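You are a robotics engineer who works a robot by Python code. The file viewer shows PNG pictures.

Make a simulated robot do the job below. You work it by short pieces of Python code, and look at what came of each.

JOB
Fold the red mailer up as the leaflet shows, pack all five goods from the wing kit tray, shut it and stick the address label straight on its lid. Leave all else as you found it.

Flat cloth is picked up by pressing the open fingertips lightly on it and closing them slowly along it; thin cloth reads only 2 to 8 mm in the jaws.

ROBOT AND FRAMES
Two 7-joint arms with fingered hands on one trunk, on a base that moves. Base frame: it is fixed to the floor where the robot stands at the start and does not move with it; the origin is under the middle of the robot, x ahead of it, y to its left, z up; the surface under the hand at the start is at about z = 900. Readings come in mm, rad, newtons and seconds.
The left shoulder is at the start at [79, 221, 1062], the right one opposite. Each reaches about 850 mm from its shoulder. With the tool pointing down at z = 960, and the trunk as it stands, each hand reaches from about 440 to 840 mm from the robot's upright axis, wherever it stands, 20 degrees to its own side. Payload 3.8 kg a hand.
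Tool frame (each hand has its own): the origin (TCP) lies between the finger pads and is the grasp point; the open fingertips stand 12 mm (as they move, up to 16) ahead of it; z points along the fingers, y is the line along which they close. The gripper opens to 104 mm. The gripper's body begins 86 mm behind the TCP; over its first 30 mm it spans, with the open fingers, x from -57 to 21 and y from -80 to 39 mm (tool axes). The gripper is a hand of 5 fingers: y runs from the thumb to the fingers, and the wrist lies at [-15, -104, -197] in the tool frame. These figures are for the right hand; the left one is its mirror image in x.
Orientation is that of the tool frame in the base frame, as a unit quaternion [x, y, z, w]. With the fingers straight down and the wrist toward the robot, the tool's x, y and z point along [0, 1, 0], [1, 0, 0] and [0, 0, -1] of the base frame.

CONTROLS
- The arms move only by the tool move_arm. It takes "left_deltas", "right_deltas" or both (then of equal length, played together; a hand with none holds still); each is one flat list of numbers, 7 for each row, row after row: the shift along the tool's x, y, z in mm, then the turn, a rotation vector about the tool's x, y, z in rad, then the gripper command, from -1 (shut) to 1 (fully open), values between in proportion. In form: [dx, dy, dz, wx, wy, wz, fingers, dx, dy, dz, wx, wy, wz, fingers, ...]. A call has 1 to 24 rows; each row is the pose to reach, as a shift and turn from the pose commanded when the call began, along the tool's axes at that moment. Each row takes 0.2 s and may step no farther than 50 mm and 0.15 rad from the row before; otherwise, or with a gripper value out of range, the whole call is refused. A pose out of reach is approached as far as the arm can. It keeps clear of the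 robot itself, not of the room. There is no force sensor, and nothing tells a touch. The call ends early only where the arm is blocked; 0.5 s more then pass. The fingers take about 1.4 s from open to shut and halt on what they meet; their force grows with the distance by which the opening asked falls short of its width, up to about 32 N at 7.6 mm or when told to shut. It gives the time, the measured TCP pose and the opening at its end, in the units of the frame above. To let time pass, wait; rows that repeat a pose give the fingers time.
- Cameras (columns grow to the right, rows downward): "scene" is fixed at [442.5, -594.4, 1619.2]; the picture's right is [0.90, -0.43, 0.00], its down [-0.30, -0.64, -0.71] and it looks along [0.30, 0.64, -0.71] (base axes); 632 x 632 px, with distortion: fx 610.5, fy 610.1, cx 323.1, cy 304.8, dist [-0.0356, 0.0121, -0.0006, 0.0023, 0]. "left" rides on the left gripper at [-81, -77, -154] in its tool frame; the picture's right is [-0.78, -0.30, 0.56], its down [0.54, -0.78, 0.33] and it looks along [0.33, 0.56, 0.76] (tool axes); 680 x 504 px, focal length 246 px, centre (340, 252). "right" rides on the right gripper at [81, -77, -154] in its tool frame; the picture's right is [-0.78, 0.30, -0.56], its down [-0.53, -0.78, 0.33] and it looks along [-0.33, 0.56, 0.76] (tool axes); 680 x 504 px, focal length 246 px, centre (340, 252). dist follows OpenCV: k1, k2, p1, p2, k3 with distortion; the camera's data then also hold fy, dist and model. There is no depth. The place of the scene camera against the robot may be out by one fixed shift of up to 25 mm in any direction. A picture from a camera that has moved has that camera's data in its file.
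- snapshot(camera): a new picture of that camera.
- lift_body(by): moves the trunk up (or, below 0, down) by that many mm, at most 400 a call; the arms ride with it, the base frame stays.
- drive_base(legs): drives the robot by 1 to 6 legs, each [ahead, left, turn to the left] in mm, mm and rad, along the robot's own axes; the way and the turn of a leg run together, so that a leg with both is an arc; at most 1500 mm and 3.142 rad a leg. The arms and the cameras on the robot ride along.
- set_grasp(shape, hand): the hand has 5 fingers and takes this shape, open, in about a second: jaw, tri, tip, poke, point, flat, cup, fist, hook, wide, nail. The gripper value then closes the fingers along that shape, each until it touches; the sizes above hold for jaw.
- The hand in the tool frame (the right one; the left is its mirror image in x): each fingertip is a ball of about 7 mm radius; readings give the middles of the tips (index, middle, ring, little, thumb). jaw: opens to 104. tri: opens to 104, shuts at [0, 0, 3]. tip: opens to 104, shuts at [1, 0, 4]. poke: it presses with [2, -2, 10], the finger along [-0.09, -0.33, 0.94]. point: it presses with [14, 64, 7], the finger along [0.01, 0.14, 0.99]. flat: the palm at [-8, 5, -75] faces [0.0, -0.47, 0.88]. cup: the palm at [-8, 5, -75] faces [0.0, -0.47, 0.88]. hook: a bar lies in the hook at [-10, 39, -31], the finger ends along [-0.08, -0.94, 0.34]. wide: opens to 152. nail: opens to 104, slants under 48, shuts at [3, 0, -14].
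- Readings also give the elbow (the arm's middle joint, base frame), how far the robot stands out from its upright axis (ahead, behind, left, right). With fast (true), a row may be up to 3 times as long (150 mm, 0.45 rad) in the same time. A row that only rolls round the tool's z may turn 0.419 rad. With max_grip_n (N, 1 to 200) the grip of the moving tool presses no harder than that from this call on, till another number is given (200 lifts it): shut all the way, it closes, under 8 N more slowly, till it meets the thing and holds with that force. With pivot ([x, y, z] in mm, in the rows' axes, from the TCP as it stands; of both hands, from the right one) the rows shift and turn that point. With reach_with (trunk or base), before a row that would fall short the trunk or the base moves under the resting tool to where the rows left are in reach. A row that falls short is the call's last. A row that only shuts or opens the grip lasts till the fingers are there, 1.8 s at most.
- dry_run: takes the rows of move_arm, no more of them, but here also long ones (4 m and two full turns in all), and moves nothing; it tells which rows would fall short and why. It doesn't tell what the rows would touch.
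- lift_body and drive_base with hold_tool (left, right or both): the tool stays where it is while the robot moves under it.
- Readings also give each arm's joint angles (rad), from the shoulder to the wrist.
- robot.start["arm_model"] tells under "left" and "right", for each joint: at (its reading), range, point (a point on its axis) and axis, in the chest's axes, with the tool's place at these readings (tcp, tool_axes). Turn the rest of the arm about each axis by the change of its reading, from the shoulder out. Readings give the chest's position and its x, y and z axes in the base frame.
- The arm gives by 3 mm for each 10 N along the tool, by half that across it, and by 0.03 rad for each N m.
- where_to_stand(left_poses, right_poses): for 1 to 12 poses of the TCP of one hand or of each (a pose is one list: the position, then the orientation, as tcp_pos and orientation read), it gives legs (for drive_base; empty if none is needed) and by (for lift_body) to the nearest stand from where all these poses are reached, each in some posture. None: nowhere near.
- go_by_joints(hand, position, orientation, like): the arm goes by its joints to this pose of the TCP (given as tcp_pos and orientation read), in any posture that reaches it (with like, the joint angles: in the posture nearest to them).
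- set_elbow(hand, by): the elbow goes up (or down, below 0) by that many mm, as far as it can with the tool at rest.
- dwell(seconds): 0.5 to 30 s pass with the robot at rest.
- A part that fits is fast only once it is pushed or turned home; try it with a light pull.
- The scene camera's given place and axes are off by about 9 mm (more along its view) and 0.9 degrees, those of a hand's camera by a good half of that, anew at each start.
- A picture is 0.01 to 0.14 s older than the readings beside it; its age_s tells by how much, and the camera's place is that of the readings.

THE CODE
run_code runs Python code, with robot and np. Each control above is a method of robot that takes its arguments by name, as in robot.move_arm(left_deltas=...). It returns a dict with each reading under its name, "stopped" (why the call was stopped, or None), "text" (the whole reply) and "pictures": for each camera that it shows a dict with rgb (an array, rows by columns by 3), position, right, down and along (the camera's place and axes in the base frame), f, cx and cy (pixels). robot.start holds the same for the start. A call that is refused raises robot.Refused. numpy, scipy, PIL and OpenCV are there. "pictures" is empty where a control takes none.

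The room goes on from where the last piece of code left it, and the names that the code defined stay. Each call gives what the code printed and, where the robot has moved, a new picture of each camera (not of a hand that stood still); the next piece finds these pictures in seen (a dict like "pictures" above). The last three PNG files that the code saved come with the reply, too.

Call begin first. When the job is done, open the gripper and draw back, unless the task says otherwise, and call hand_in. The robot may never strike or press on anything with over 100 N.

Request:
begin()

```text
The code runs in /workdir/runs/start0.
time_s: 0.0
left_tcp_pos: [421.9, 197.2, 1090.3]
left_orientation: [0.707, 0.707, -0.001, -0.001]
left_width: 103.6
left_shape: jaw
left_fingertips: [[-5.3, 57.0, 2.7], [11.0, 59.0, 3.1], [27.2, 59.1, -0.4], [42.6, 57.3, -19.0], [0.1, -58.8, 1.8]]
left_joint angles: [1.747, 0.981, -0.668, 2.227, 1.424, -2.011, 1.04]
left_elbow: [258.4, 452.8, 1071.1]
right_tcp_pos: [461.8, -183.5, 1109.4]
right_orientation: [0.707, 0.708, -0.001, -0.001]
right_width: 103.5
right_shape: jaw
right_fingertips: [[6.4, 57.6, 2.5], [-11.3, 58.7, 4.5], [-28.1, 59.6, -0.2], [-42.9, 57.0, -19.1], [-0.6, -58.6, 1.8]]
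right_joint angles: [1.827, 0.869, -0.756, 2.059, -1.803, 2.007, -2.168]
right_elbow: [280.7, -431.3, 1086.3]
trunk travel left (down, up): [-150.0, 306.0]
robot x, y, heading: [-1.1, 0.3, -0.001]
stands out: [538.0, 316.0, 531.0, 509.0]
chest position: [40.2, -0.3, 1071.5]
chest axes: [[0.97, 0.0, -0.243], [0.0, 1.0, 0.0], [0.243, 0.0, 0.97]]
at 0 s; pictures: scene, right, left
```

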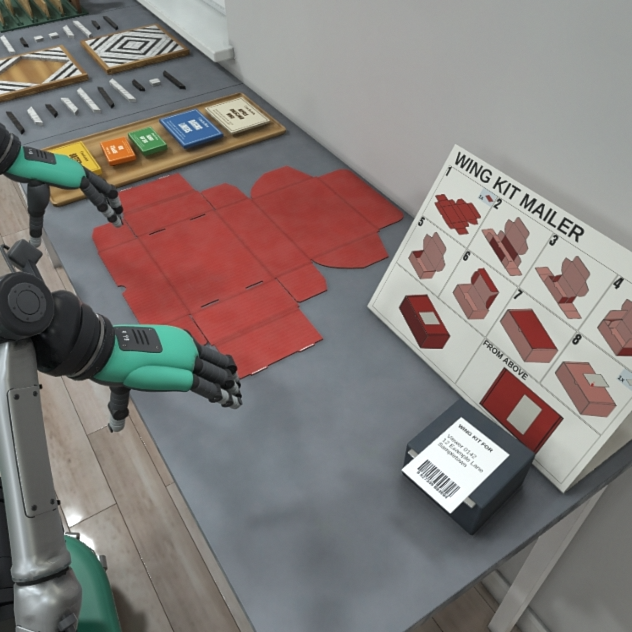

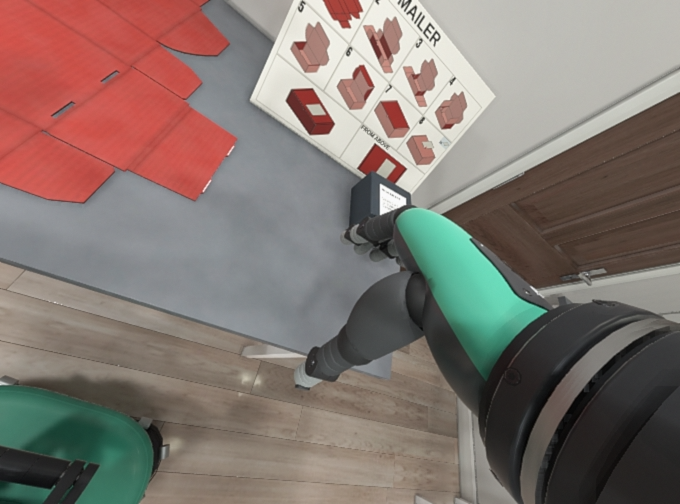

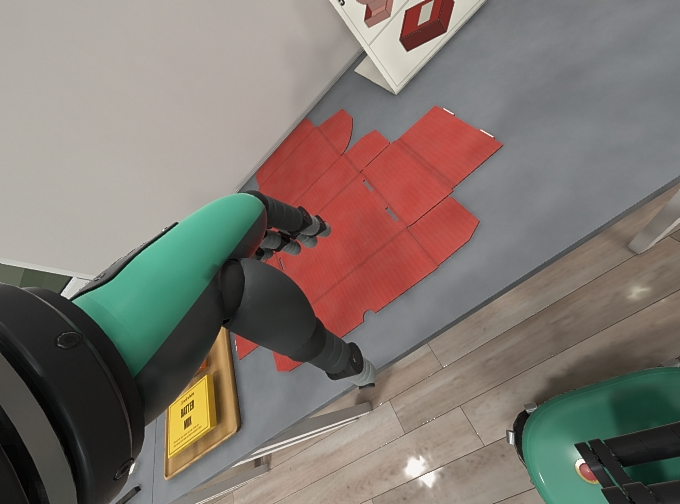

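```python
import numpy as np, cv2
from PIL import Image
print(robot.start.keys())
for k,v in robot.start['pictures'].items():
    print(k,{a:(b if a!='rgb' else b.shape) for a,b in v.items()})
    Image.fromarray(v['rgb']).save(f'start_{k}.png')
print(robot.start['arm_model'])
def crop(img,box,s,name):
    im=Image.fromarray(img).crop(box); im=im.resize((int(im.width*s),int(im.height*s)),Image.LANCZOS); im.save(name)
P=robot.start['pictures']
crop(P['scene']['rgb'],(360,130,632,500),3.5,'a.png')
crop(P['scene']['rgb'],(30,70,420,400),3,'b.png')
crop(P['right']['rgb'],(240,0,510,220),4,'c.png')
```

```text
dict_keys(['stopped', 'text', 'time_s', 'left_tcp_pos', 'left_orientation', 'left_width', 'left_shape', 'left_fingertips', 'left_joint angles', 'left_elbow', 'right_tcp_pos', 'right_orientation', 'right_width', 'right_shape', 'right_fingertips', 'right_joint angles', 'right_elbow', 'trunk travel left (down, up)', 'robot x, y, heading', 'stands out', 'chest position', 'chest axes', 'pictures', 'arm_model'])
scene {'position': array([ 442.5, -594.4, 1619.2]), 'right': array([ 0.9024, -0.431 ,  0.    ]), 'down': array([-0.3045, -0.6376, -0.7077]), 'along': array([ 0.305 ,  0.6386, -0.7065]), 'f': 610.5, 'cx': 323.1, 'cy': 304.8, 'fy': 610.1, 'dist': array([-0.0356,  0.0121, -0.0006,  0.0023,  0.    ]), 'model': 'radial', 'age_s': 0.085, 'rgb': (632, 632, 3)}
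right {'position': array([ 384.9, -102.8, 1265. ]), 'right': array([ 0.2969, -0.7752,  0.5577]), 'down': array([-0.777 , -0.5356, -0.3309]), 'along': array([ 0.5552, -0.335 , -0.7613]), 'f': 246.4, 'cx': 340.0, 'cy': 252.0, 'age_s': 0.068, 'rgb': (504, 680, 3)}
left {'position': array([ 345.8,  113. , 1243.7]), 'right': array([-0.2975, -0.7752, -0.5573]), 'down': array([-0.7774,  0.5356, -0.3299]), 'along': array([ 0.5543,  0.3351, -0.7619]), 'f': 246.4, 'cx': 340.0, 'cy': 252.0, 'age_s': 0.08, 'rgb': (504, 680, 3)}
{'left': {'at': [1.74795, 0.9814, -0.66881, 2.22721, 1.42471, -2.0101, 1.04004], 'range': [[-1.15192, 2.96706], [-0.40143, 2.56563], [-2.56563, 2.56563], [0.03491, 2.51327], [-2.86234, 2.86234], [-2.00713, 2.00713], [-3.00197, 3.00197]], 'point': [[39.6, 152.1, 0.2], [39.6, 221.1, 0.2], [87.6, 293.9, 8.8], [210.3, 453.6, 54.4], [225.4, 385.0, 137.7], [216.1, 211.0, 276.9], [258.9, 211.0, 242.3]], 'axis': [[0.0, -1.0, 0.0], [-0.1765, 0.0, 0.9843], [-0.5471, -0.8313, -0.0981], [0.7514, -0.4361, -0.4952], [0.0417, 0.7804, -0.624], [-0.5421, -0.5069, -0.6702], [-0.7774, -0.0004, 0.6291]], 'slides': [False, False, False, False, False, False, False], 'tcp': [365.2, 196.0, 110.8], 'tool_axes': [[-0.0009, 1.0, -0.0004], [0.9702, 0.0009, 0.2422], [0.2422, -0.0001, -0.9702]]}, 'right': {'at': [1.82788, 0.86917, -0.75643, 2.05879, -1.80258, 2.0073, -2.1677], 'range': [[-1.15192, 2.96706], [-0.40143, 2.56563], [-2.56563, 2.56563], [0.03491, 2.51327], [-2.86234, 2.86234], [-2.00713, 2.00713], [-3.00197, 3.00197]], 'point': [[39.6, -152.1, 0.2], [39.6, -221.1, 0.2], [94.3, -288.0, 14.6], [231.4, -431.0, 72.9], [251.3, -366.2, 158.3], [249.5, -199.1, 306.0], [292.2, -199.1, 271.4]], 'axis': [[0.0, -1.0, 0.0], [0.2545, 0.0, -0.9671], [0.6242, -0.7638, 0.1643], [-0.7119, -0.4695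, 0.5223], [-0.0084, 0.7493, 0.6622], [-0.5199, 0.5624, -0.643], [0.7776, 0.0001, -0.6287]], 'slides': [False, False, False, False, False, False, False], 'tcp': [398.7, -184.1, 140.0], 'tool_axes': [[0.0002, 1.0, 0.0004], [0.9701, -0.0003, 0.2427], [0.2427, 0.0003, -0.9701]]}}
at 0 s; pictures: a.png, b.png, c.png
```

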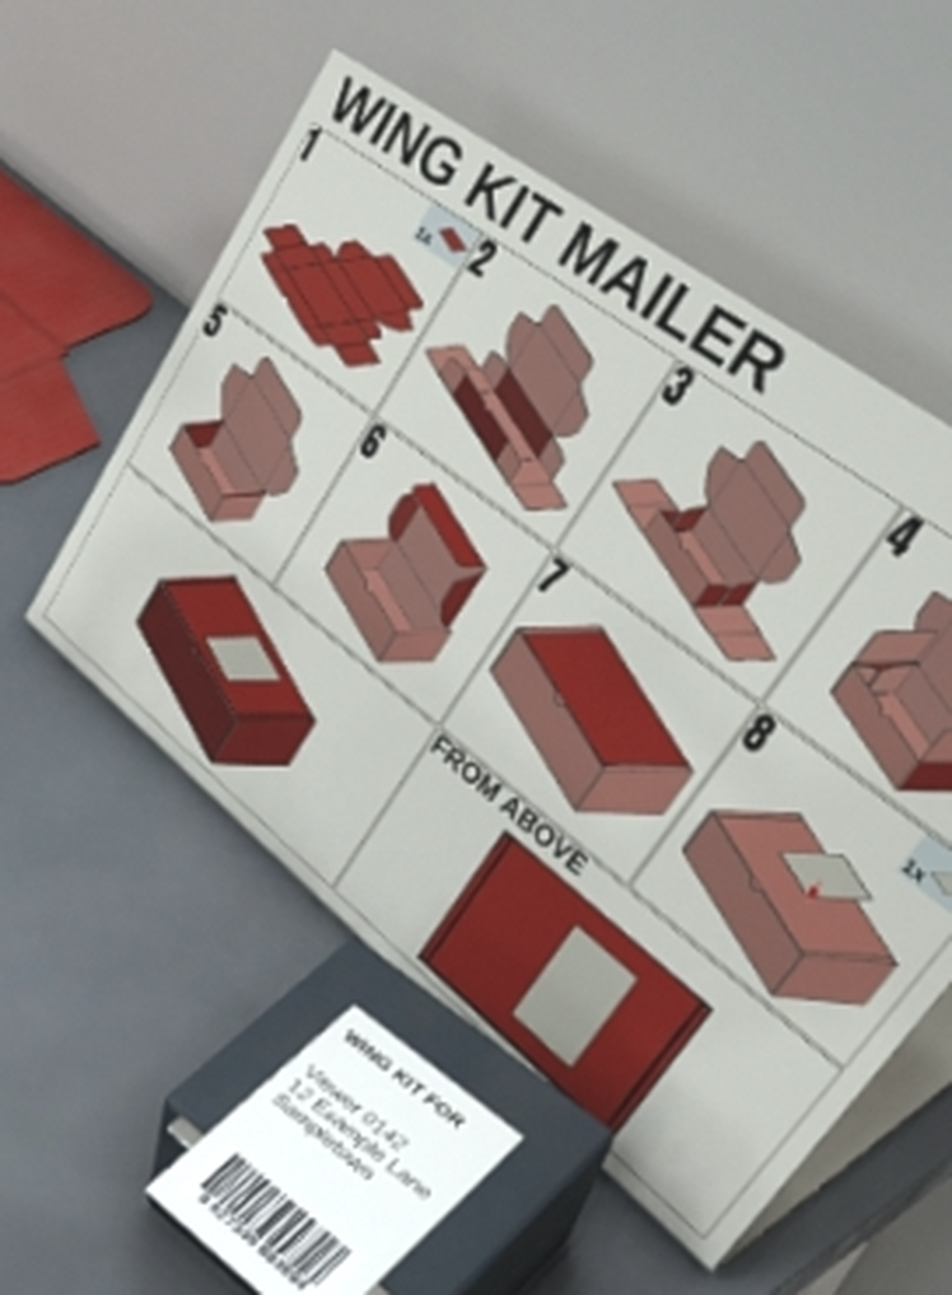

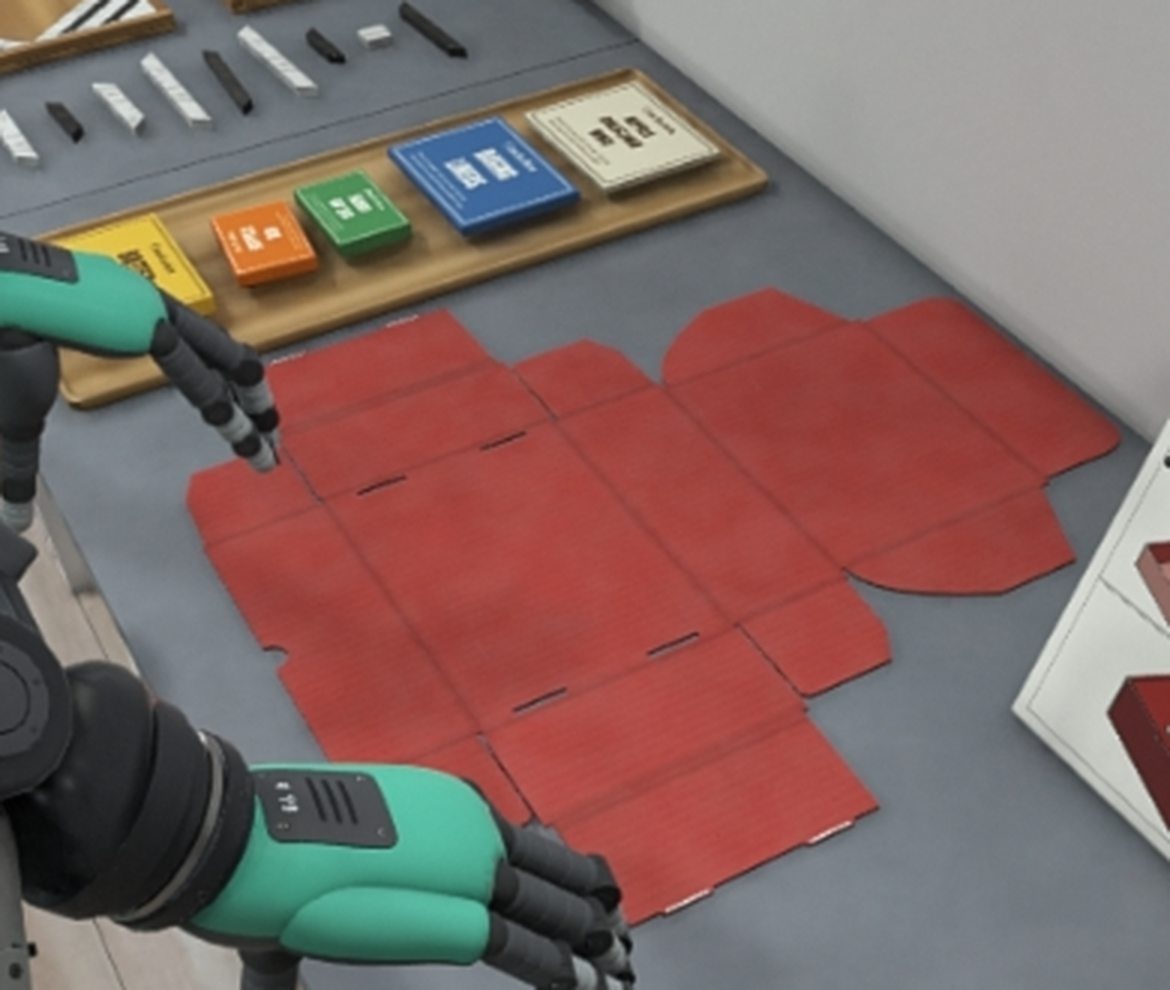

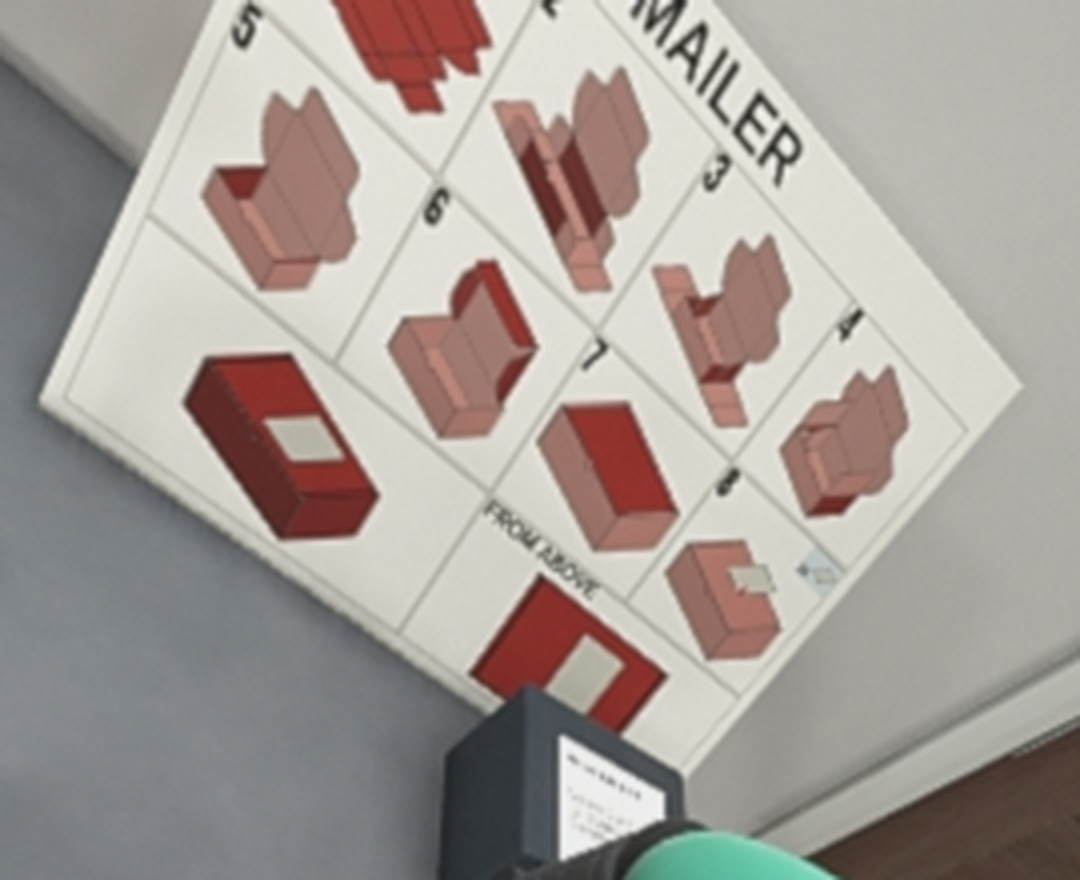

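```python
lib = r'''
import numpy as np, cv2, time
from PIL import Image, ImageDraw
from scipy.spatial.transform import Rotation as Rot, Slerp
np.set_printoptions(precision=3,suppress=True,linewidth=160)
def A(*a): return np.array(a,float)
def unit(v): v=np.array(v,float); return v/np.linalg.norm(v)
def camR(c): return np.array([c['right'],c['down'],c['along']],float)
def camK(c): return np.array([[c['f'],0,c['cx']],[0,c.get('fy',c['f']),c['cy']],[0,0,1.]])
def proj(c,P):
    P=np.array(P,float); sh=P.shape; Q=(P.reshape(-1,3)-np.array(c['position']))@camR(c).T
    z=np.where(Q[:,2]>1e-3,Q[:,2],np.nan); x=Q[:,0]/z; y=Q[:,1]/z
    if c.get('dist') is not None:
        k1,k2,p1,p2,k3=c['dist']; r2=x*x+y*y; f=1+k1*r2+k2*r2**2+k3*r2**3
        x,y=x*f+2*p1*x*y+p2*(r2+2*x*x), y*f+p1*(r2+2*y*y)+2*p2*x*y
    return np.stack([c['f']*x+c['cx'],c.get('fy',c['f'])*y+c['cy']],-1).reshape(sh[:-1]+(2,))
def ray(c,uv):
    uv=np.array(uv,float).reshape(-1,1,2)
    d=c.get('dist'); n=cv2.undistortPoints(uv,camK(c),np.array(d) if d is not None else None).reshape(-1,2)
    r=np.c_[n,np.ones(len(n))]@camR(c); return r/np.linalg.norm(r,axis=1,keepdims=True)
def onplane(c,uv,z=900,n=None,p0=None):
    r=ray(c,uv); o=np.array(c['position'],float)
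    if n is None: n=A(0,0,1); p0=A(0,0,z)
    t=((np.array(p0)-o)@n)/(r@n); P=o+r*t[:,None]
    return P[0] if np.array(uv).ndim==1 else P
def tri(obs):
    M=np.zeros((3,3)); b=np.zeros(3)
    for c,uv in obs:
        r=ray(c,uv)[0]; W=np.eye(3)-np.outer(r,r); M+=W; b+=W@np.array(c['position'])
    P=np.linalg.solve(M,b); return P,[np.round(proj(c,P)-np.array(uv),1) for c,uv in obs]
def rect(c,o,ex,ey,w,h,s=2):
    u,v=np.meshgrid(np.arange(int(w*s))/s,np.arange(int(h*s))/s)
    P=np.array(o,float)+u[...,None]*np.array(ex,float)+v[...,None]*np.array(ey,float)
    m=np.nan_to_num(proj(c,P),nan=-99).astype(np.float32)
    return cv2.remap(np.ascontiguousarray(c['rgb']),m[...,0],m[...,1],cv2.INTER_CUBIC)
def top(c,x0,x1,y0,y1,z=900,s=2,grid=50,name=None):
    # up = +x, left = +y
    im=Image.fromarray(rect(c,(x1,y1,z),(0,-1,0),(-1,0,0),y1-y0,x1-x0,s)); d=ImageDraw.Draw(im,'RGBA')
    if grid:
        for x in range(int(np.ceil(x0/grid))*grid,int(x1)+1,grid):
            d.line([(0,(x1-x)*s),(im.width,(x1-x)*s)],fill=(255,255,0,70)); d.text((2,(x1-x)*s),str(x),fill=(255,255,0,255))
        for y in range(int(np.ceil(y0/grid))*grid,int(y1)+1,grid):
            d.line([((y1-y)*s,0),((y1-y)*s,im.height)],fill=(255,255,0,70)); d.text(((y1-y)*s+2,2),str(y),fill=(0,255,255,255))
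    if name: im.save(name)
    return im
def crop(c,box,s,name=None,grid=0,pts=None,lines=None):
    img=c['rgb']; im=Image.fromarray(img).crop(box); im=im.resize((int(im.width*s),int(im.height*s)),Image.BICUBIC)
    d=ImageDraw.Draw(im,'RGBA'); T=lambda p:((p[0]+.5-box[0])*s,(p[1]+.5-box[1])*s)
    if grid:
        for u in range(int(np.ceil(box[0]/grid))*grid,box[2],grid):
            x=T((u,0))[0]; d.line([(x,0),(x,im.height)],fill=(255,255,0,50)); d.text((x+2,2),str(u),fill=(0,255,255,255))
        for v in range(int(np.ceil(box[1]/grid))*grid,box[3],grid):
            y=T((0,v))[1]; d.line([(0,y),(im.width,y)],fill=(255,255,0,50)); d.text((2,y+1),str(v),fill=(255,255,0,255))
    if pts is not None:
        for p in proj(c,np.array(pts,float).reshape(-1,3)):
            if np.isfinite(p).all(): x,y=T(p); d.ellipse([x-3,y-3,x+3,y+3],outline=(0,255,0,255))
    if lines is not None:
        for L in lines:
            q=proj(c,np.array(L,float))
            if np.isfinite(q).all(): d.line([T(p) for p in q],fill=(0,255,255,170))
    if name: im.save(name)
    return im
'''
open('lib.py','w').write(lib); exec(lib)
P=robot.start['pictures']
top(P['scene'],350,1050,-500,700,s=1.2,name='a.png')
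top(P['left'],350,1050,-300,600,s=1.3,name='b.png')
top(P['right'],350,1050,-500,400,s=1.3,name='c.png')
```

```text
at 0 s; pictures: a.png, b.png, c.png
```

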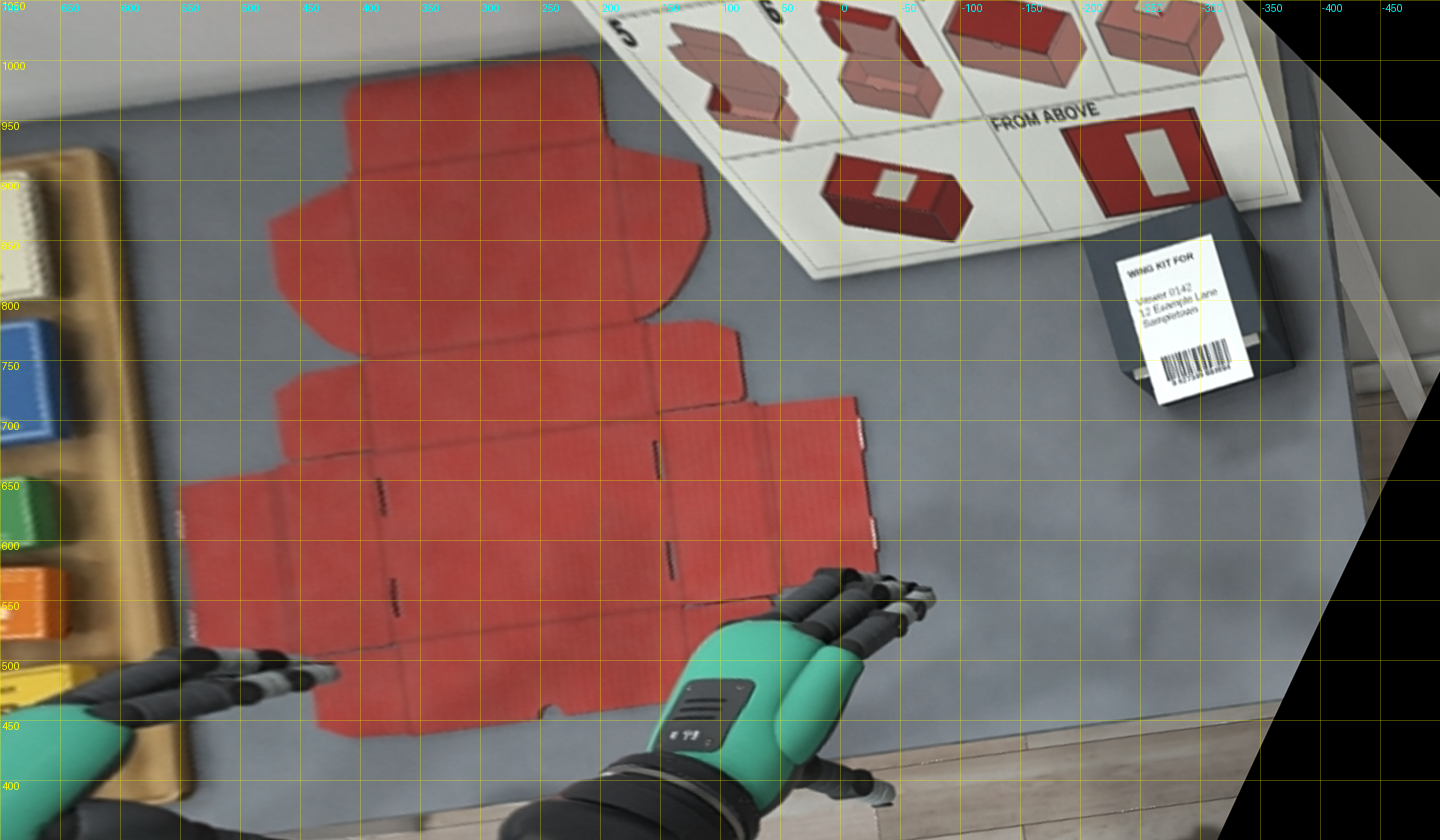

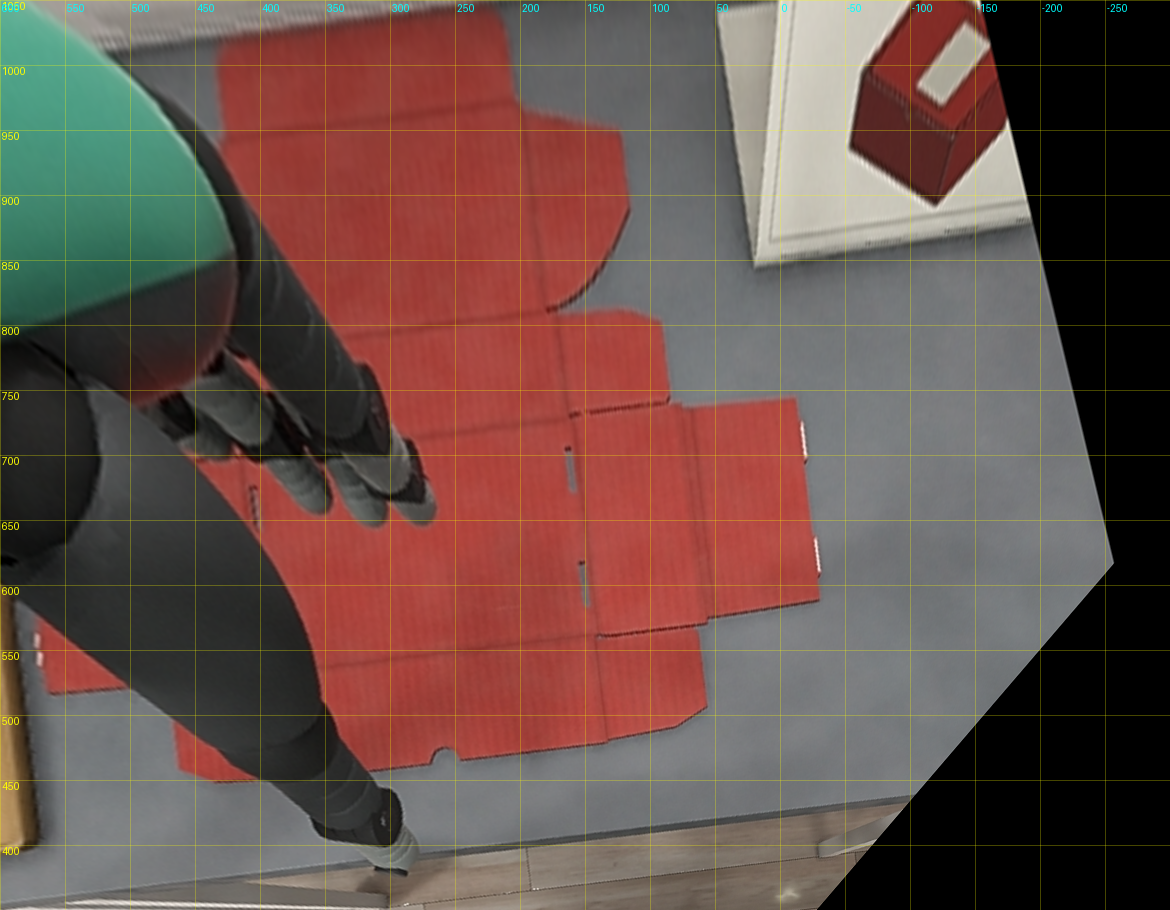

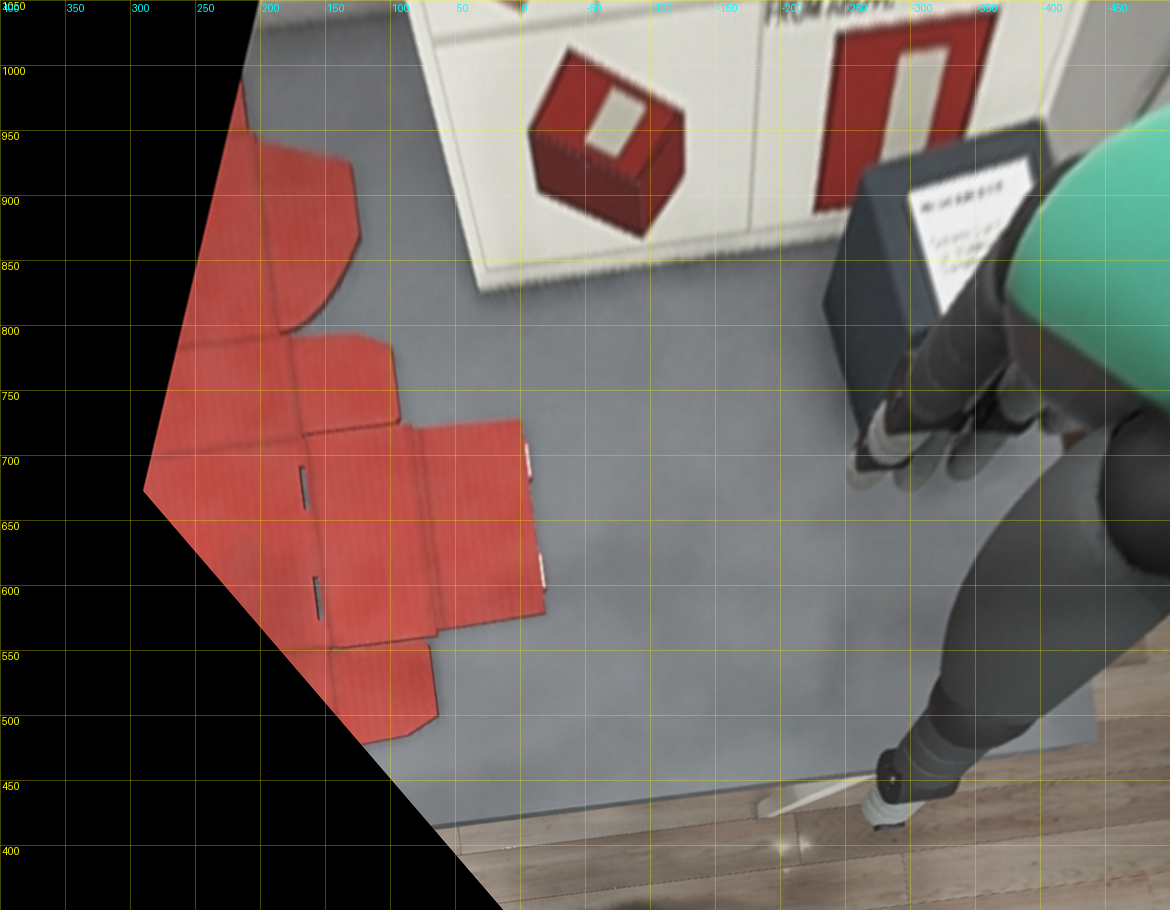

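```python
lib2 = r'''
CAMP={'right':A(81,-77,-154),'left':A(-81,-77,-154)}
CAMR={'right':np.array([[-0.78,0.30,-0.56],[-0.53,-0.78,0.33],[-0.33,0.56,0.76]]),'left':np.array([[-0.78,-0.30,0.56],[0.54,-0.78,0.33],[0.33,0.56,0.76]])}
R0=np.array([[0,1,0],[1,0,0],[0,0,-1.]]).T
def rx(d): return Rot.from_euler('x',d,degrees=True).as_matrix()
def ry(d): return Rot.from_euler('y',d,degrees=True).as_matrix()
def rz(d): return Rot.from_euler('z',d,degrees=True).as_matrix()
def raxis(a,d): return Rot.from_rotvec(unit(a)*np.radians(d)).as_matrix()
def meas(h,r=None):
    r=r or S['last']; return np.array(r[h+'_tcp_pos'],float),Rot.from_quat(r[h+'_orientation']).as_matrix()
def sync(h=None):
    for k in ([h] if h else ['left','right']): S['cmd'][k]=meas(k)
def upd(r):
    if 'left_tcp_pos' in r: S['last']=r
    for k,v in r.get('pictures',{}).items(): S['pic'][k]=v
    return r
def nrows(p0,R0_,p1,R1,v,w):
    return max(1,int(np.ceil(max(np.linalg.norm(p1-p0)/v,Rot.from_matrix(R0_.T@R1).magnitude()/w)-1e-6)))
def interp(p0,Ra,p1,Rb,n):
    rv=Rot.from_matrix(Ra.T@Rb).as_rotvec()
    return [(p0+(p1-p0)*t,Ra@Rot.from_rotvec(rv*t).as_matrix()) for t in np.arange(1,n+1)/n]
def rows_of(h,poses,base=None):
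    p0,Ra=base or S['cmd'][h]; out=[]
    for p,R,g in poses: out+=list(Ra.T@(p-p0))+list(Rot.from_matrix(Ra.T@R).as_rotvec())+[float(g)]
    return [float(x) for x in out]
def play(paths,**kw):
    n=len(next(iter(paths.values())))
    for i in range(0,n,24):
        args={h+'_deltas':rows_of(h,P[i:i+24]) for h,P in paths.items()}
        r=upd(robot.move_arm(**args,**kw))
        for h,P in paths.items():
            q=P[i:i+24][-1]; S['cmd'][h]=(q[0].copy(),q[1].copy()); S['g'][h]=q[2]
        if r['stopped']:
            print('STOPPED:',r['stopped']); 
            for h in paths: sync(h)
            S['ok']=False
            return False
    S['ok']=True
    return True
def plan(ways,v=40,w=0.13):
    # ways: {hand:[(p,R,g),...]} equal lengths; None keeps
    cur={h:(S['cmd'][h][0],S['cmd'][h][1],S['g'][h]) for h in ways}; out={h:[] for h in ways}
    for i in range(len(next(iter(ways.values())))):
        tg={}
        for h,W in ways.items():
            q=list(W[i])+[None]*3
            tg[h]=(cur[h][0] if q[0] is None else np.array(q[0],float),cur[h][1] if q[1] is None else q[1],cur[h][2] if q[2] is None else q[2])
        n=max(nrows(cur[h][0],cur[h][1],tg[h][0],tg[h][1],v,w) for h in ways)
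        for h in ways:
            for j,(p,R) in enumerate(interp(cur[h][0],cur[h][1],tg[h][0],tg[h][1],n)): out[h].append((p,R,cur[h][2]+(tg[h][2]-cur[h][2])*(j+1)/n))
        cur=tg
    return out
def go(h,p=None,R=None,g=None,v=40,w=0.13,**kw): return play(plan({h:[(p,R,g)]},v,w),**kw)
def way(h,W,v=40,w=0.13,**kw): return play(plan({h:W},v,w),**kw)
def both(L,R,v=40,w=0.13,**kw): return play(plan({'left':L,'right':R},v,w),**kw)
def rel(h,d,**kw): return go(h,S['cmd'][h][0]+np.array(d,float),**kw)
def err(h):
    p,R=meas(h); pc,Rc=S['cmd'][h]; return np.round(p-pc,1),np.round(np.degrees(Rot.from_matrix(R@Rc.T).as_rotvec()),1)
def st(h=None):
    r=S['last']
    for k in ([h] if h else ['left','right']):
        print(k,r[k+'_shape'],'p',np.round(meas(k)[0],1),'err',*err(k),'w',r[k+'_width'],'q',np.round(r[k+'_joint angles'],2),'elb',np.round(r[k+'_elbow']))
def tips(h):
    p,R=meas(h); return p+np.array(S['last'][h+'_fingertips'])@R.T
def snap(c):
    r=upd(robot.snapshot(camera=c)); return r['pictures'][c]
def dry(h,W):
    P=[(np.array(q[0],float),q[1],S['g'][h]) for q in W]
    r=robot.dry_run(**{h+'_deltas':rows_of(h,P)}); print(r['text']); return r
def quat(R): return [float(x) for x in Rot.from_matrix(R).as_quat()]
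def gj(h,p,R,like=None):
    kw={} if like is None else {'like':[float(x) for x in like]}
    r=upd(robot.go_by_joints(hand=h,position=[float(x) for x in p],orientation=quat(R),**kw))
    if r['stopped']: print('STOPPED',r['stopped']); sync(h)
    else: S['cmd'][h]=(np.array(p,float),R.copy())
    return r
def shape(h,s):
    r=upd(robot.set_grasp(shape=s,hand=h)); S['g'][h]=1.0
    if r['stopped']: print('STOPPED',r['stopped'])
    return r
'''
open('lib2.py','w').write(lib2); exec(lib2)
S={'last':robot.start,'cmd':{},'g':{'left':1.,'right':1.},'pic':dict(robot.start['pictures'])}
sync()
for h in ['left','right']:
    c=P[h]; p,R=meas(h); print(h,R.T@(c['position']-p)); print(camR(c)@R)
    CAMP[h]=R.T@(c['position']-p); CAMR[h]=camR(c)@R
# triangulate a few points
for name,o in {'leaf BL':[(P['scene'],(367.5,306)),(P['right'],(250,100.5)),(P['left'],(396,94))],
 'leaf BR':[(P['scene'],(563.5,492.5)),(P['right'],(411.5,194))]}.items(): print(name,tri(o))
print(S['last']['text'])
```

```text
left [ -84.2    -76.534 -153.184]
[[-0.775 -0.296  0.558]
 [ 0.536 -0.776  0.332]
 [ 0.335  0.556  0.76 ]]
right [  80.809  -77.225 -155.382]
[[-0.776  0.294 -0.559]
 [-0.535 -0.777  0.333]
 [-0.336  0.557  0.76 ]]
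leaf BL (array([819.004,  22.829, 909.414]), [array([ 0.2, -4.7]), array([2.5, 1. ]), array([2.4, 3.2])])
leaf BR (array([ 881.644, -380.747,  932.882]), [array([  4.2, -14.6]), array([-1.1,  7.6])])
time_s: 0.0
left_tcp_pos: [421.9, 197.2, 1090.3]
left_orientation: [0.707, 0.707, -0.001, -0.001]
left_width: 103.6
left_shape: jaw
left_fingertips: [[-5.3, 57.0, 2.7], [11.0, 59.0, 3.1], [27.2, 59.1, -0.4], [42.6, 57.3, -19.0], [0.1, -58.8, 1.8]]
left_joint angles: [1.747, 0.981, -0.668, 2.227, 1.424, -2.011, 1.04]
left_elbow: [258.4, 452.8, 1071.1]
right_tcp_pos: [461.8, -183.5, 1109.4]
right_orientation: [0.707, 0.708, -0.001, -0.001]
right_width: 103.5
right_shape: jaw
right_fingertips: [[6.4, 57.6, 2.5], [-11.3, 58.7, 4.5], [-28.1, 59.6, -0.2], [-42.9, 57.0, -19.1], [-0.6, -58.6, 1.8]]
right_joint angles: [1.827, 0.869, -0.756, 2.059, -1.803, 2.007, -2.168]
right_elbow: [280.7, -431.3, 1086.3]
trunk travel left (down, up): [-150.0, 306.0]
robot x, y, heading: [-1.1, 0.3, -0.001]
stands out: [538.0, 316.0, 531.0, 509.0]
chest position: [40.2, -0.3, 1071.5]
chest axes: [[0.97, 0.0, -0.243], [0.0, 1.0, 0.0], [0.243, 0.0, 0.97]]
at 0 s; pictures: none, as the robot has not moved
```

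```python
lib3 = r'''
from scipy.optimize import least_squares
AM=robot.start['arm_model']
def chest(r=None):
    r=r or S['last']; 
    M=np.array(r['chest axes'],float).T; U,_,V=np.linalg.svd(M)
    return np.array(r['chest position'],float),U@V
def fk(h,q,ch=None,full=False):
    m=AM[h]; R=np.eye(3); t=np.zeros(3); pts=[]
    for i in range(7):
        a=unit(m['axis'][i]); p=np.array(m['point'][i]); pts.append(R@p+t)
        Ri=cv2.Rodrigues(a*(q[i]-m['at'][i]))[0]
        t=t+R@(p-Ri@p); R=R@Ri
    cp,cR=ch or chest()
    U,_,V=np.linalg.svd(np.array(m['tool_axes']).T)
    P=cp+cR@(R@np.array(m['tcp'])+t); Q=cR@R@(U@V)
    if full: return P,Q,[cp+cR@x for x in pts]
    return P,Q
def ik(h,p,R,q0=None,ch=None,mar=0.03,reg=0.5):
    ch=ch or chest(); rg=np.array(AM[h]['range']); lo=rg[:,0]+mar; hi=rg[:,1]-mar
    q0=np.clip(np.array(q0 if q0 is not None else S['last'][h+'_joint angles'],float),lo+1e-4,hi-1e-4)
    def f(q):
        P,Q=fk(h,q,ch); return np.r_[P-p,200*cv2.Rodrigues(Q@R.T)[0].ravel(),reg*(q-q0)]
    s=least_squares(f,q0,bounds=(lo,hi),max_nfev=60)
    return s.x,float(np.linalg.norm(s.fun[:6]))
def look(h,cpos,target,roll=0,up=(0,0,1)):
    al=unit(np.array(target,float)-np.array(cpos,float)); r=unit(np.cross(al,up)); d=np.cross(al,r)
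    C=np.array([r,d,al])@raxis(al,roll).T
    U,_,V=np.linalg.svd(C.T@CAMR[h]); R=U@V
    return np.array(cpos,float)-R@CAMP[h],R
'''
open('lib3.py','w').write(lib3); exec(lib3)
for h in ['left','right']: print(fk(h,S['last'][h+'_joint angles'])[0],meas(h)[0])
for roll in [-60,-30,0,30,60]:
    p,R=look('right',(660,-150,1170),(900,-170,1040),roll)
    print(roll,p,R[:,2],R[:,1],ik('right',p,R))
```

```text
[ 421.446  195.846 1090.167] [ 421.9  197.2 1090.3]
[ 461.046 -184.316 1110.254] [ 461.8 -183.5 1109.4]
-60 [ 813.727 -192.5   1064.174] [ 0.358 -0.039 -0.933] [0.836 0.458 0.301] (array([ 2.232,  0.509, -1.909,  0.999, -1.571,  0.66 , -2.972]), 29.46215559025611)
-30 [ 809.014 -178.758 1053.358] [ 0.424  0.283 -0.86 ] [0.887 0.06  0.457] (array([ 1.687,  0.513, -0.915,  1.034, -2.116,  0.863, -2.779]), 0.004279619340289164)
0 [ 808.591 -160.995 1049.844] [ 0.555  0.514 -0.654] [ 0.832 -0.365  0.419] (array([ 1.574,  0.602, -0.964,  1.254, -2.413,  0.715, -1.959]), 0.00585179919325005)
30 [ 812.572 -143.971 1054.575] [ 0.716  0.593 -0.369] [ 0.684 -0.702  0.198] (array([ 1.527,  0.586, -1.026,  1.354, -2.832,  0.763, -1.078]), 0.01610233404318347)
60 [ 819.89  -132.247 1066.281] [ 0.863  0.498 -0.082] [ 0.483 -0.863 -0.147] (array([ 1.985,  0.538, -1.767,  1.328, -2.832,  0.892,  0.034]), 0.023648605174108814)
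at 0 s; pictures: none, as the robot has not moved
```

```python
print(tri([(P['scene'],(455,144)),(P['scene'],(455,144))][:1]+[(P['right'],(300,-5))]))
p,R=look('right',(620,-150,1170),(900,-190,1030),-20)
print(p, p+R@A(0,66,8))
go('right',(600,-180,1100),R); go('right',p,R); st()
c=snap('right'); crop(c,(0,0,680,504),2,'a.png')
```

```text
(array([ 997.37 ,   78.418, 1073.593]), [array([-1.3, 29.7]), array([  2.1, -38.4])])
[ 770.816 -182.312 1056.652] [ 831.481 -188.378 1083.166]
left jaw p [ 421.5  196.8 1090.4] err [-0.4 -0.4  0.1] [0. 0. 0.] w 103.6 q [ 1.74  0.98 -0.67  2.23  1.42 -2.01  1.04] elb [ 258.  456. 1071.]
right jaw p [ 771.2 -184.7 1059.5] err [ 0.4 -2.4  2.8] [ 0.  -0.3 -0.1] w 103.5 q [ 1.56  0.69 -0.89  1.4  -2.34  0.87 -2.32] elb [ 315. -391. 1019.]
at 3 s; pictures: scene, right, a.png
```

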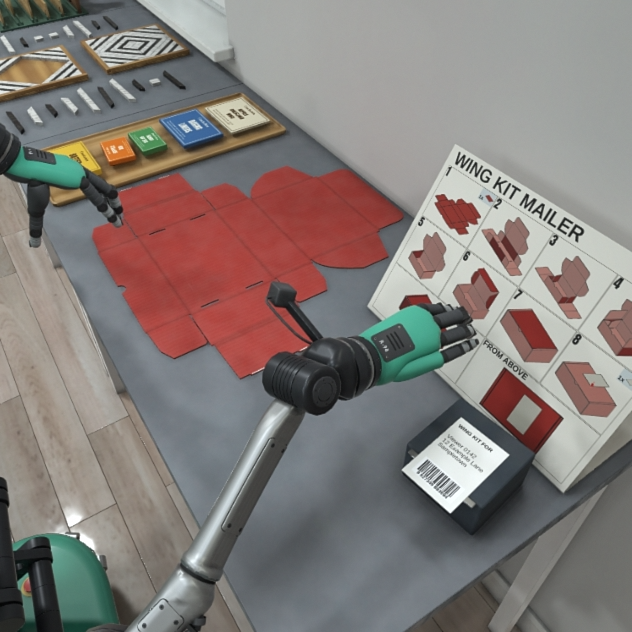

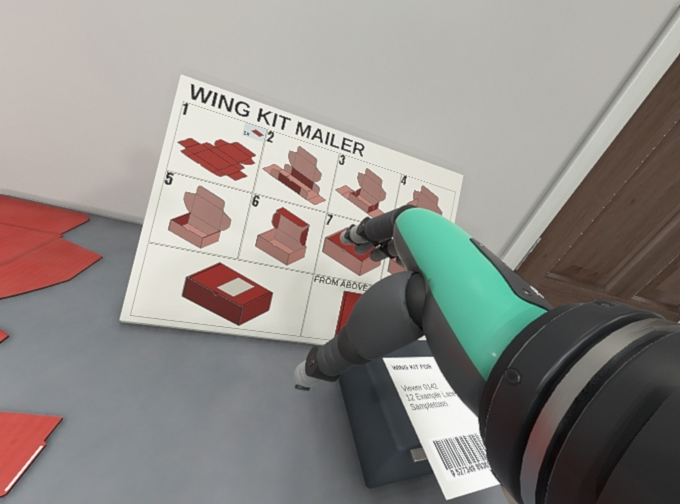

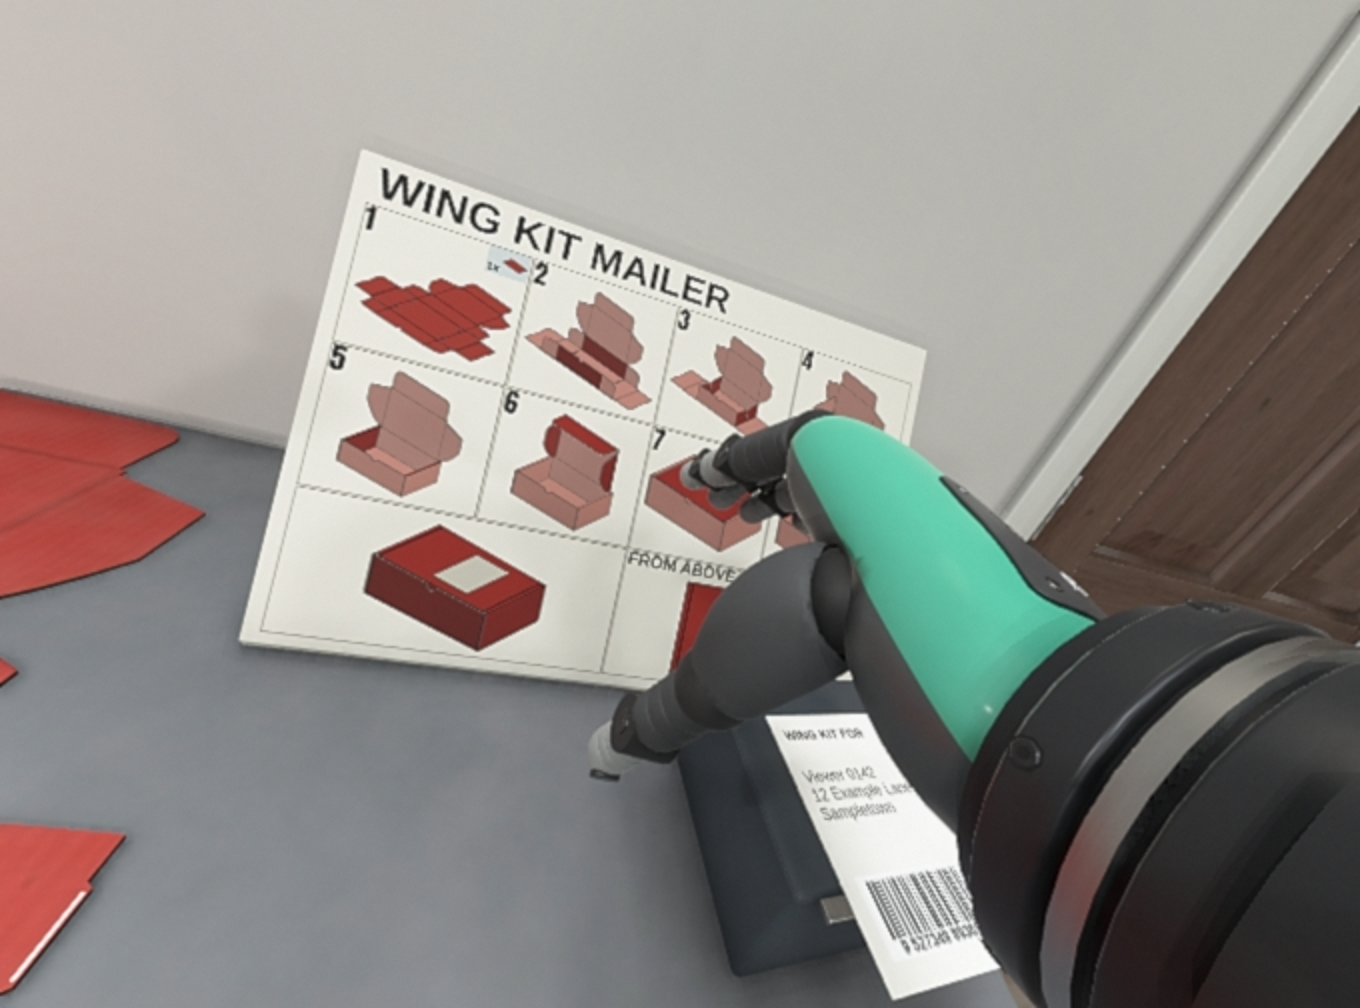

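```python
c1=S['pic']['right']
TL=tri([(P['scene'],(455,144)),(c1,(180.5,74.5))]); BL=tri([(P['scene'],(367.5,306)),(c1,(119.5,321))]); print(TL,BL)
TR=tri([(P['right'],(495.5,96)),(c1,(463,175))]); print(TR)
def undist_h(c,src,dst,W,H):
    r=ray(c,src)@camR(c).T; n=(r[:,:2]/r[:,2:]).astype(np.float32)
    Hm=cv2.findHomography(np.array(dst,np.float32),n)[0]
    u,v=np.meshgrid(np.arange(W),np.arange(H)); q=np.stack([u,v,np.ones_like(u)],-1)@Hm.T
    q=q/q[...,2:]; m=proj(c,np.array(c['position'])+100*q@camR(c)).astype(np.float32)
    return cv2.remap(np.ascontiguousarray(c['rgb']),m[...,0],m[...,1],cv2.INTER_CUBIC)
tr=proj(P['scene'],TR[0]); print(tr)
Image.fromarray(undist_h(P['scene'],[(455,144),tr,(563.5,492.5),(367.5,306)],[(0,0),(1500,0),(1500,1100),(0,1100)],1500,1100)).save('a.png')
Image.fromarray(undist_h(c1,[(180.5,74.5),(463,175),(119.5,321),(301,336)],[(0,0),(1500,0),(0,1100),(750,1060)],1500,1100)).save('b.png')
```

```text
(array([ 952.401,   35.796, 1163.536]), [array([-1.3, -1.5]), array([2.5, 2.5])]) (array([815.227,  15.643, 916.912]), [array([ 0.5, -4.5]), array([2.6, 6.4])])
(array([1024.435, -352.164, 1162.782]), [array([ 0.1, -1.2]), array([0.7, 1.2])])
[712.25  296.673]
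at 3 s; pictures: a.png, b.png
```

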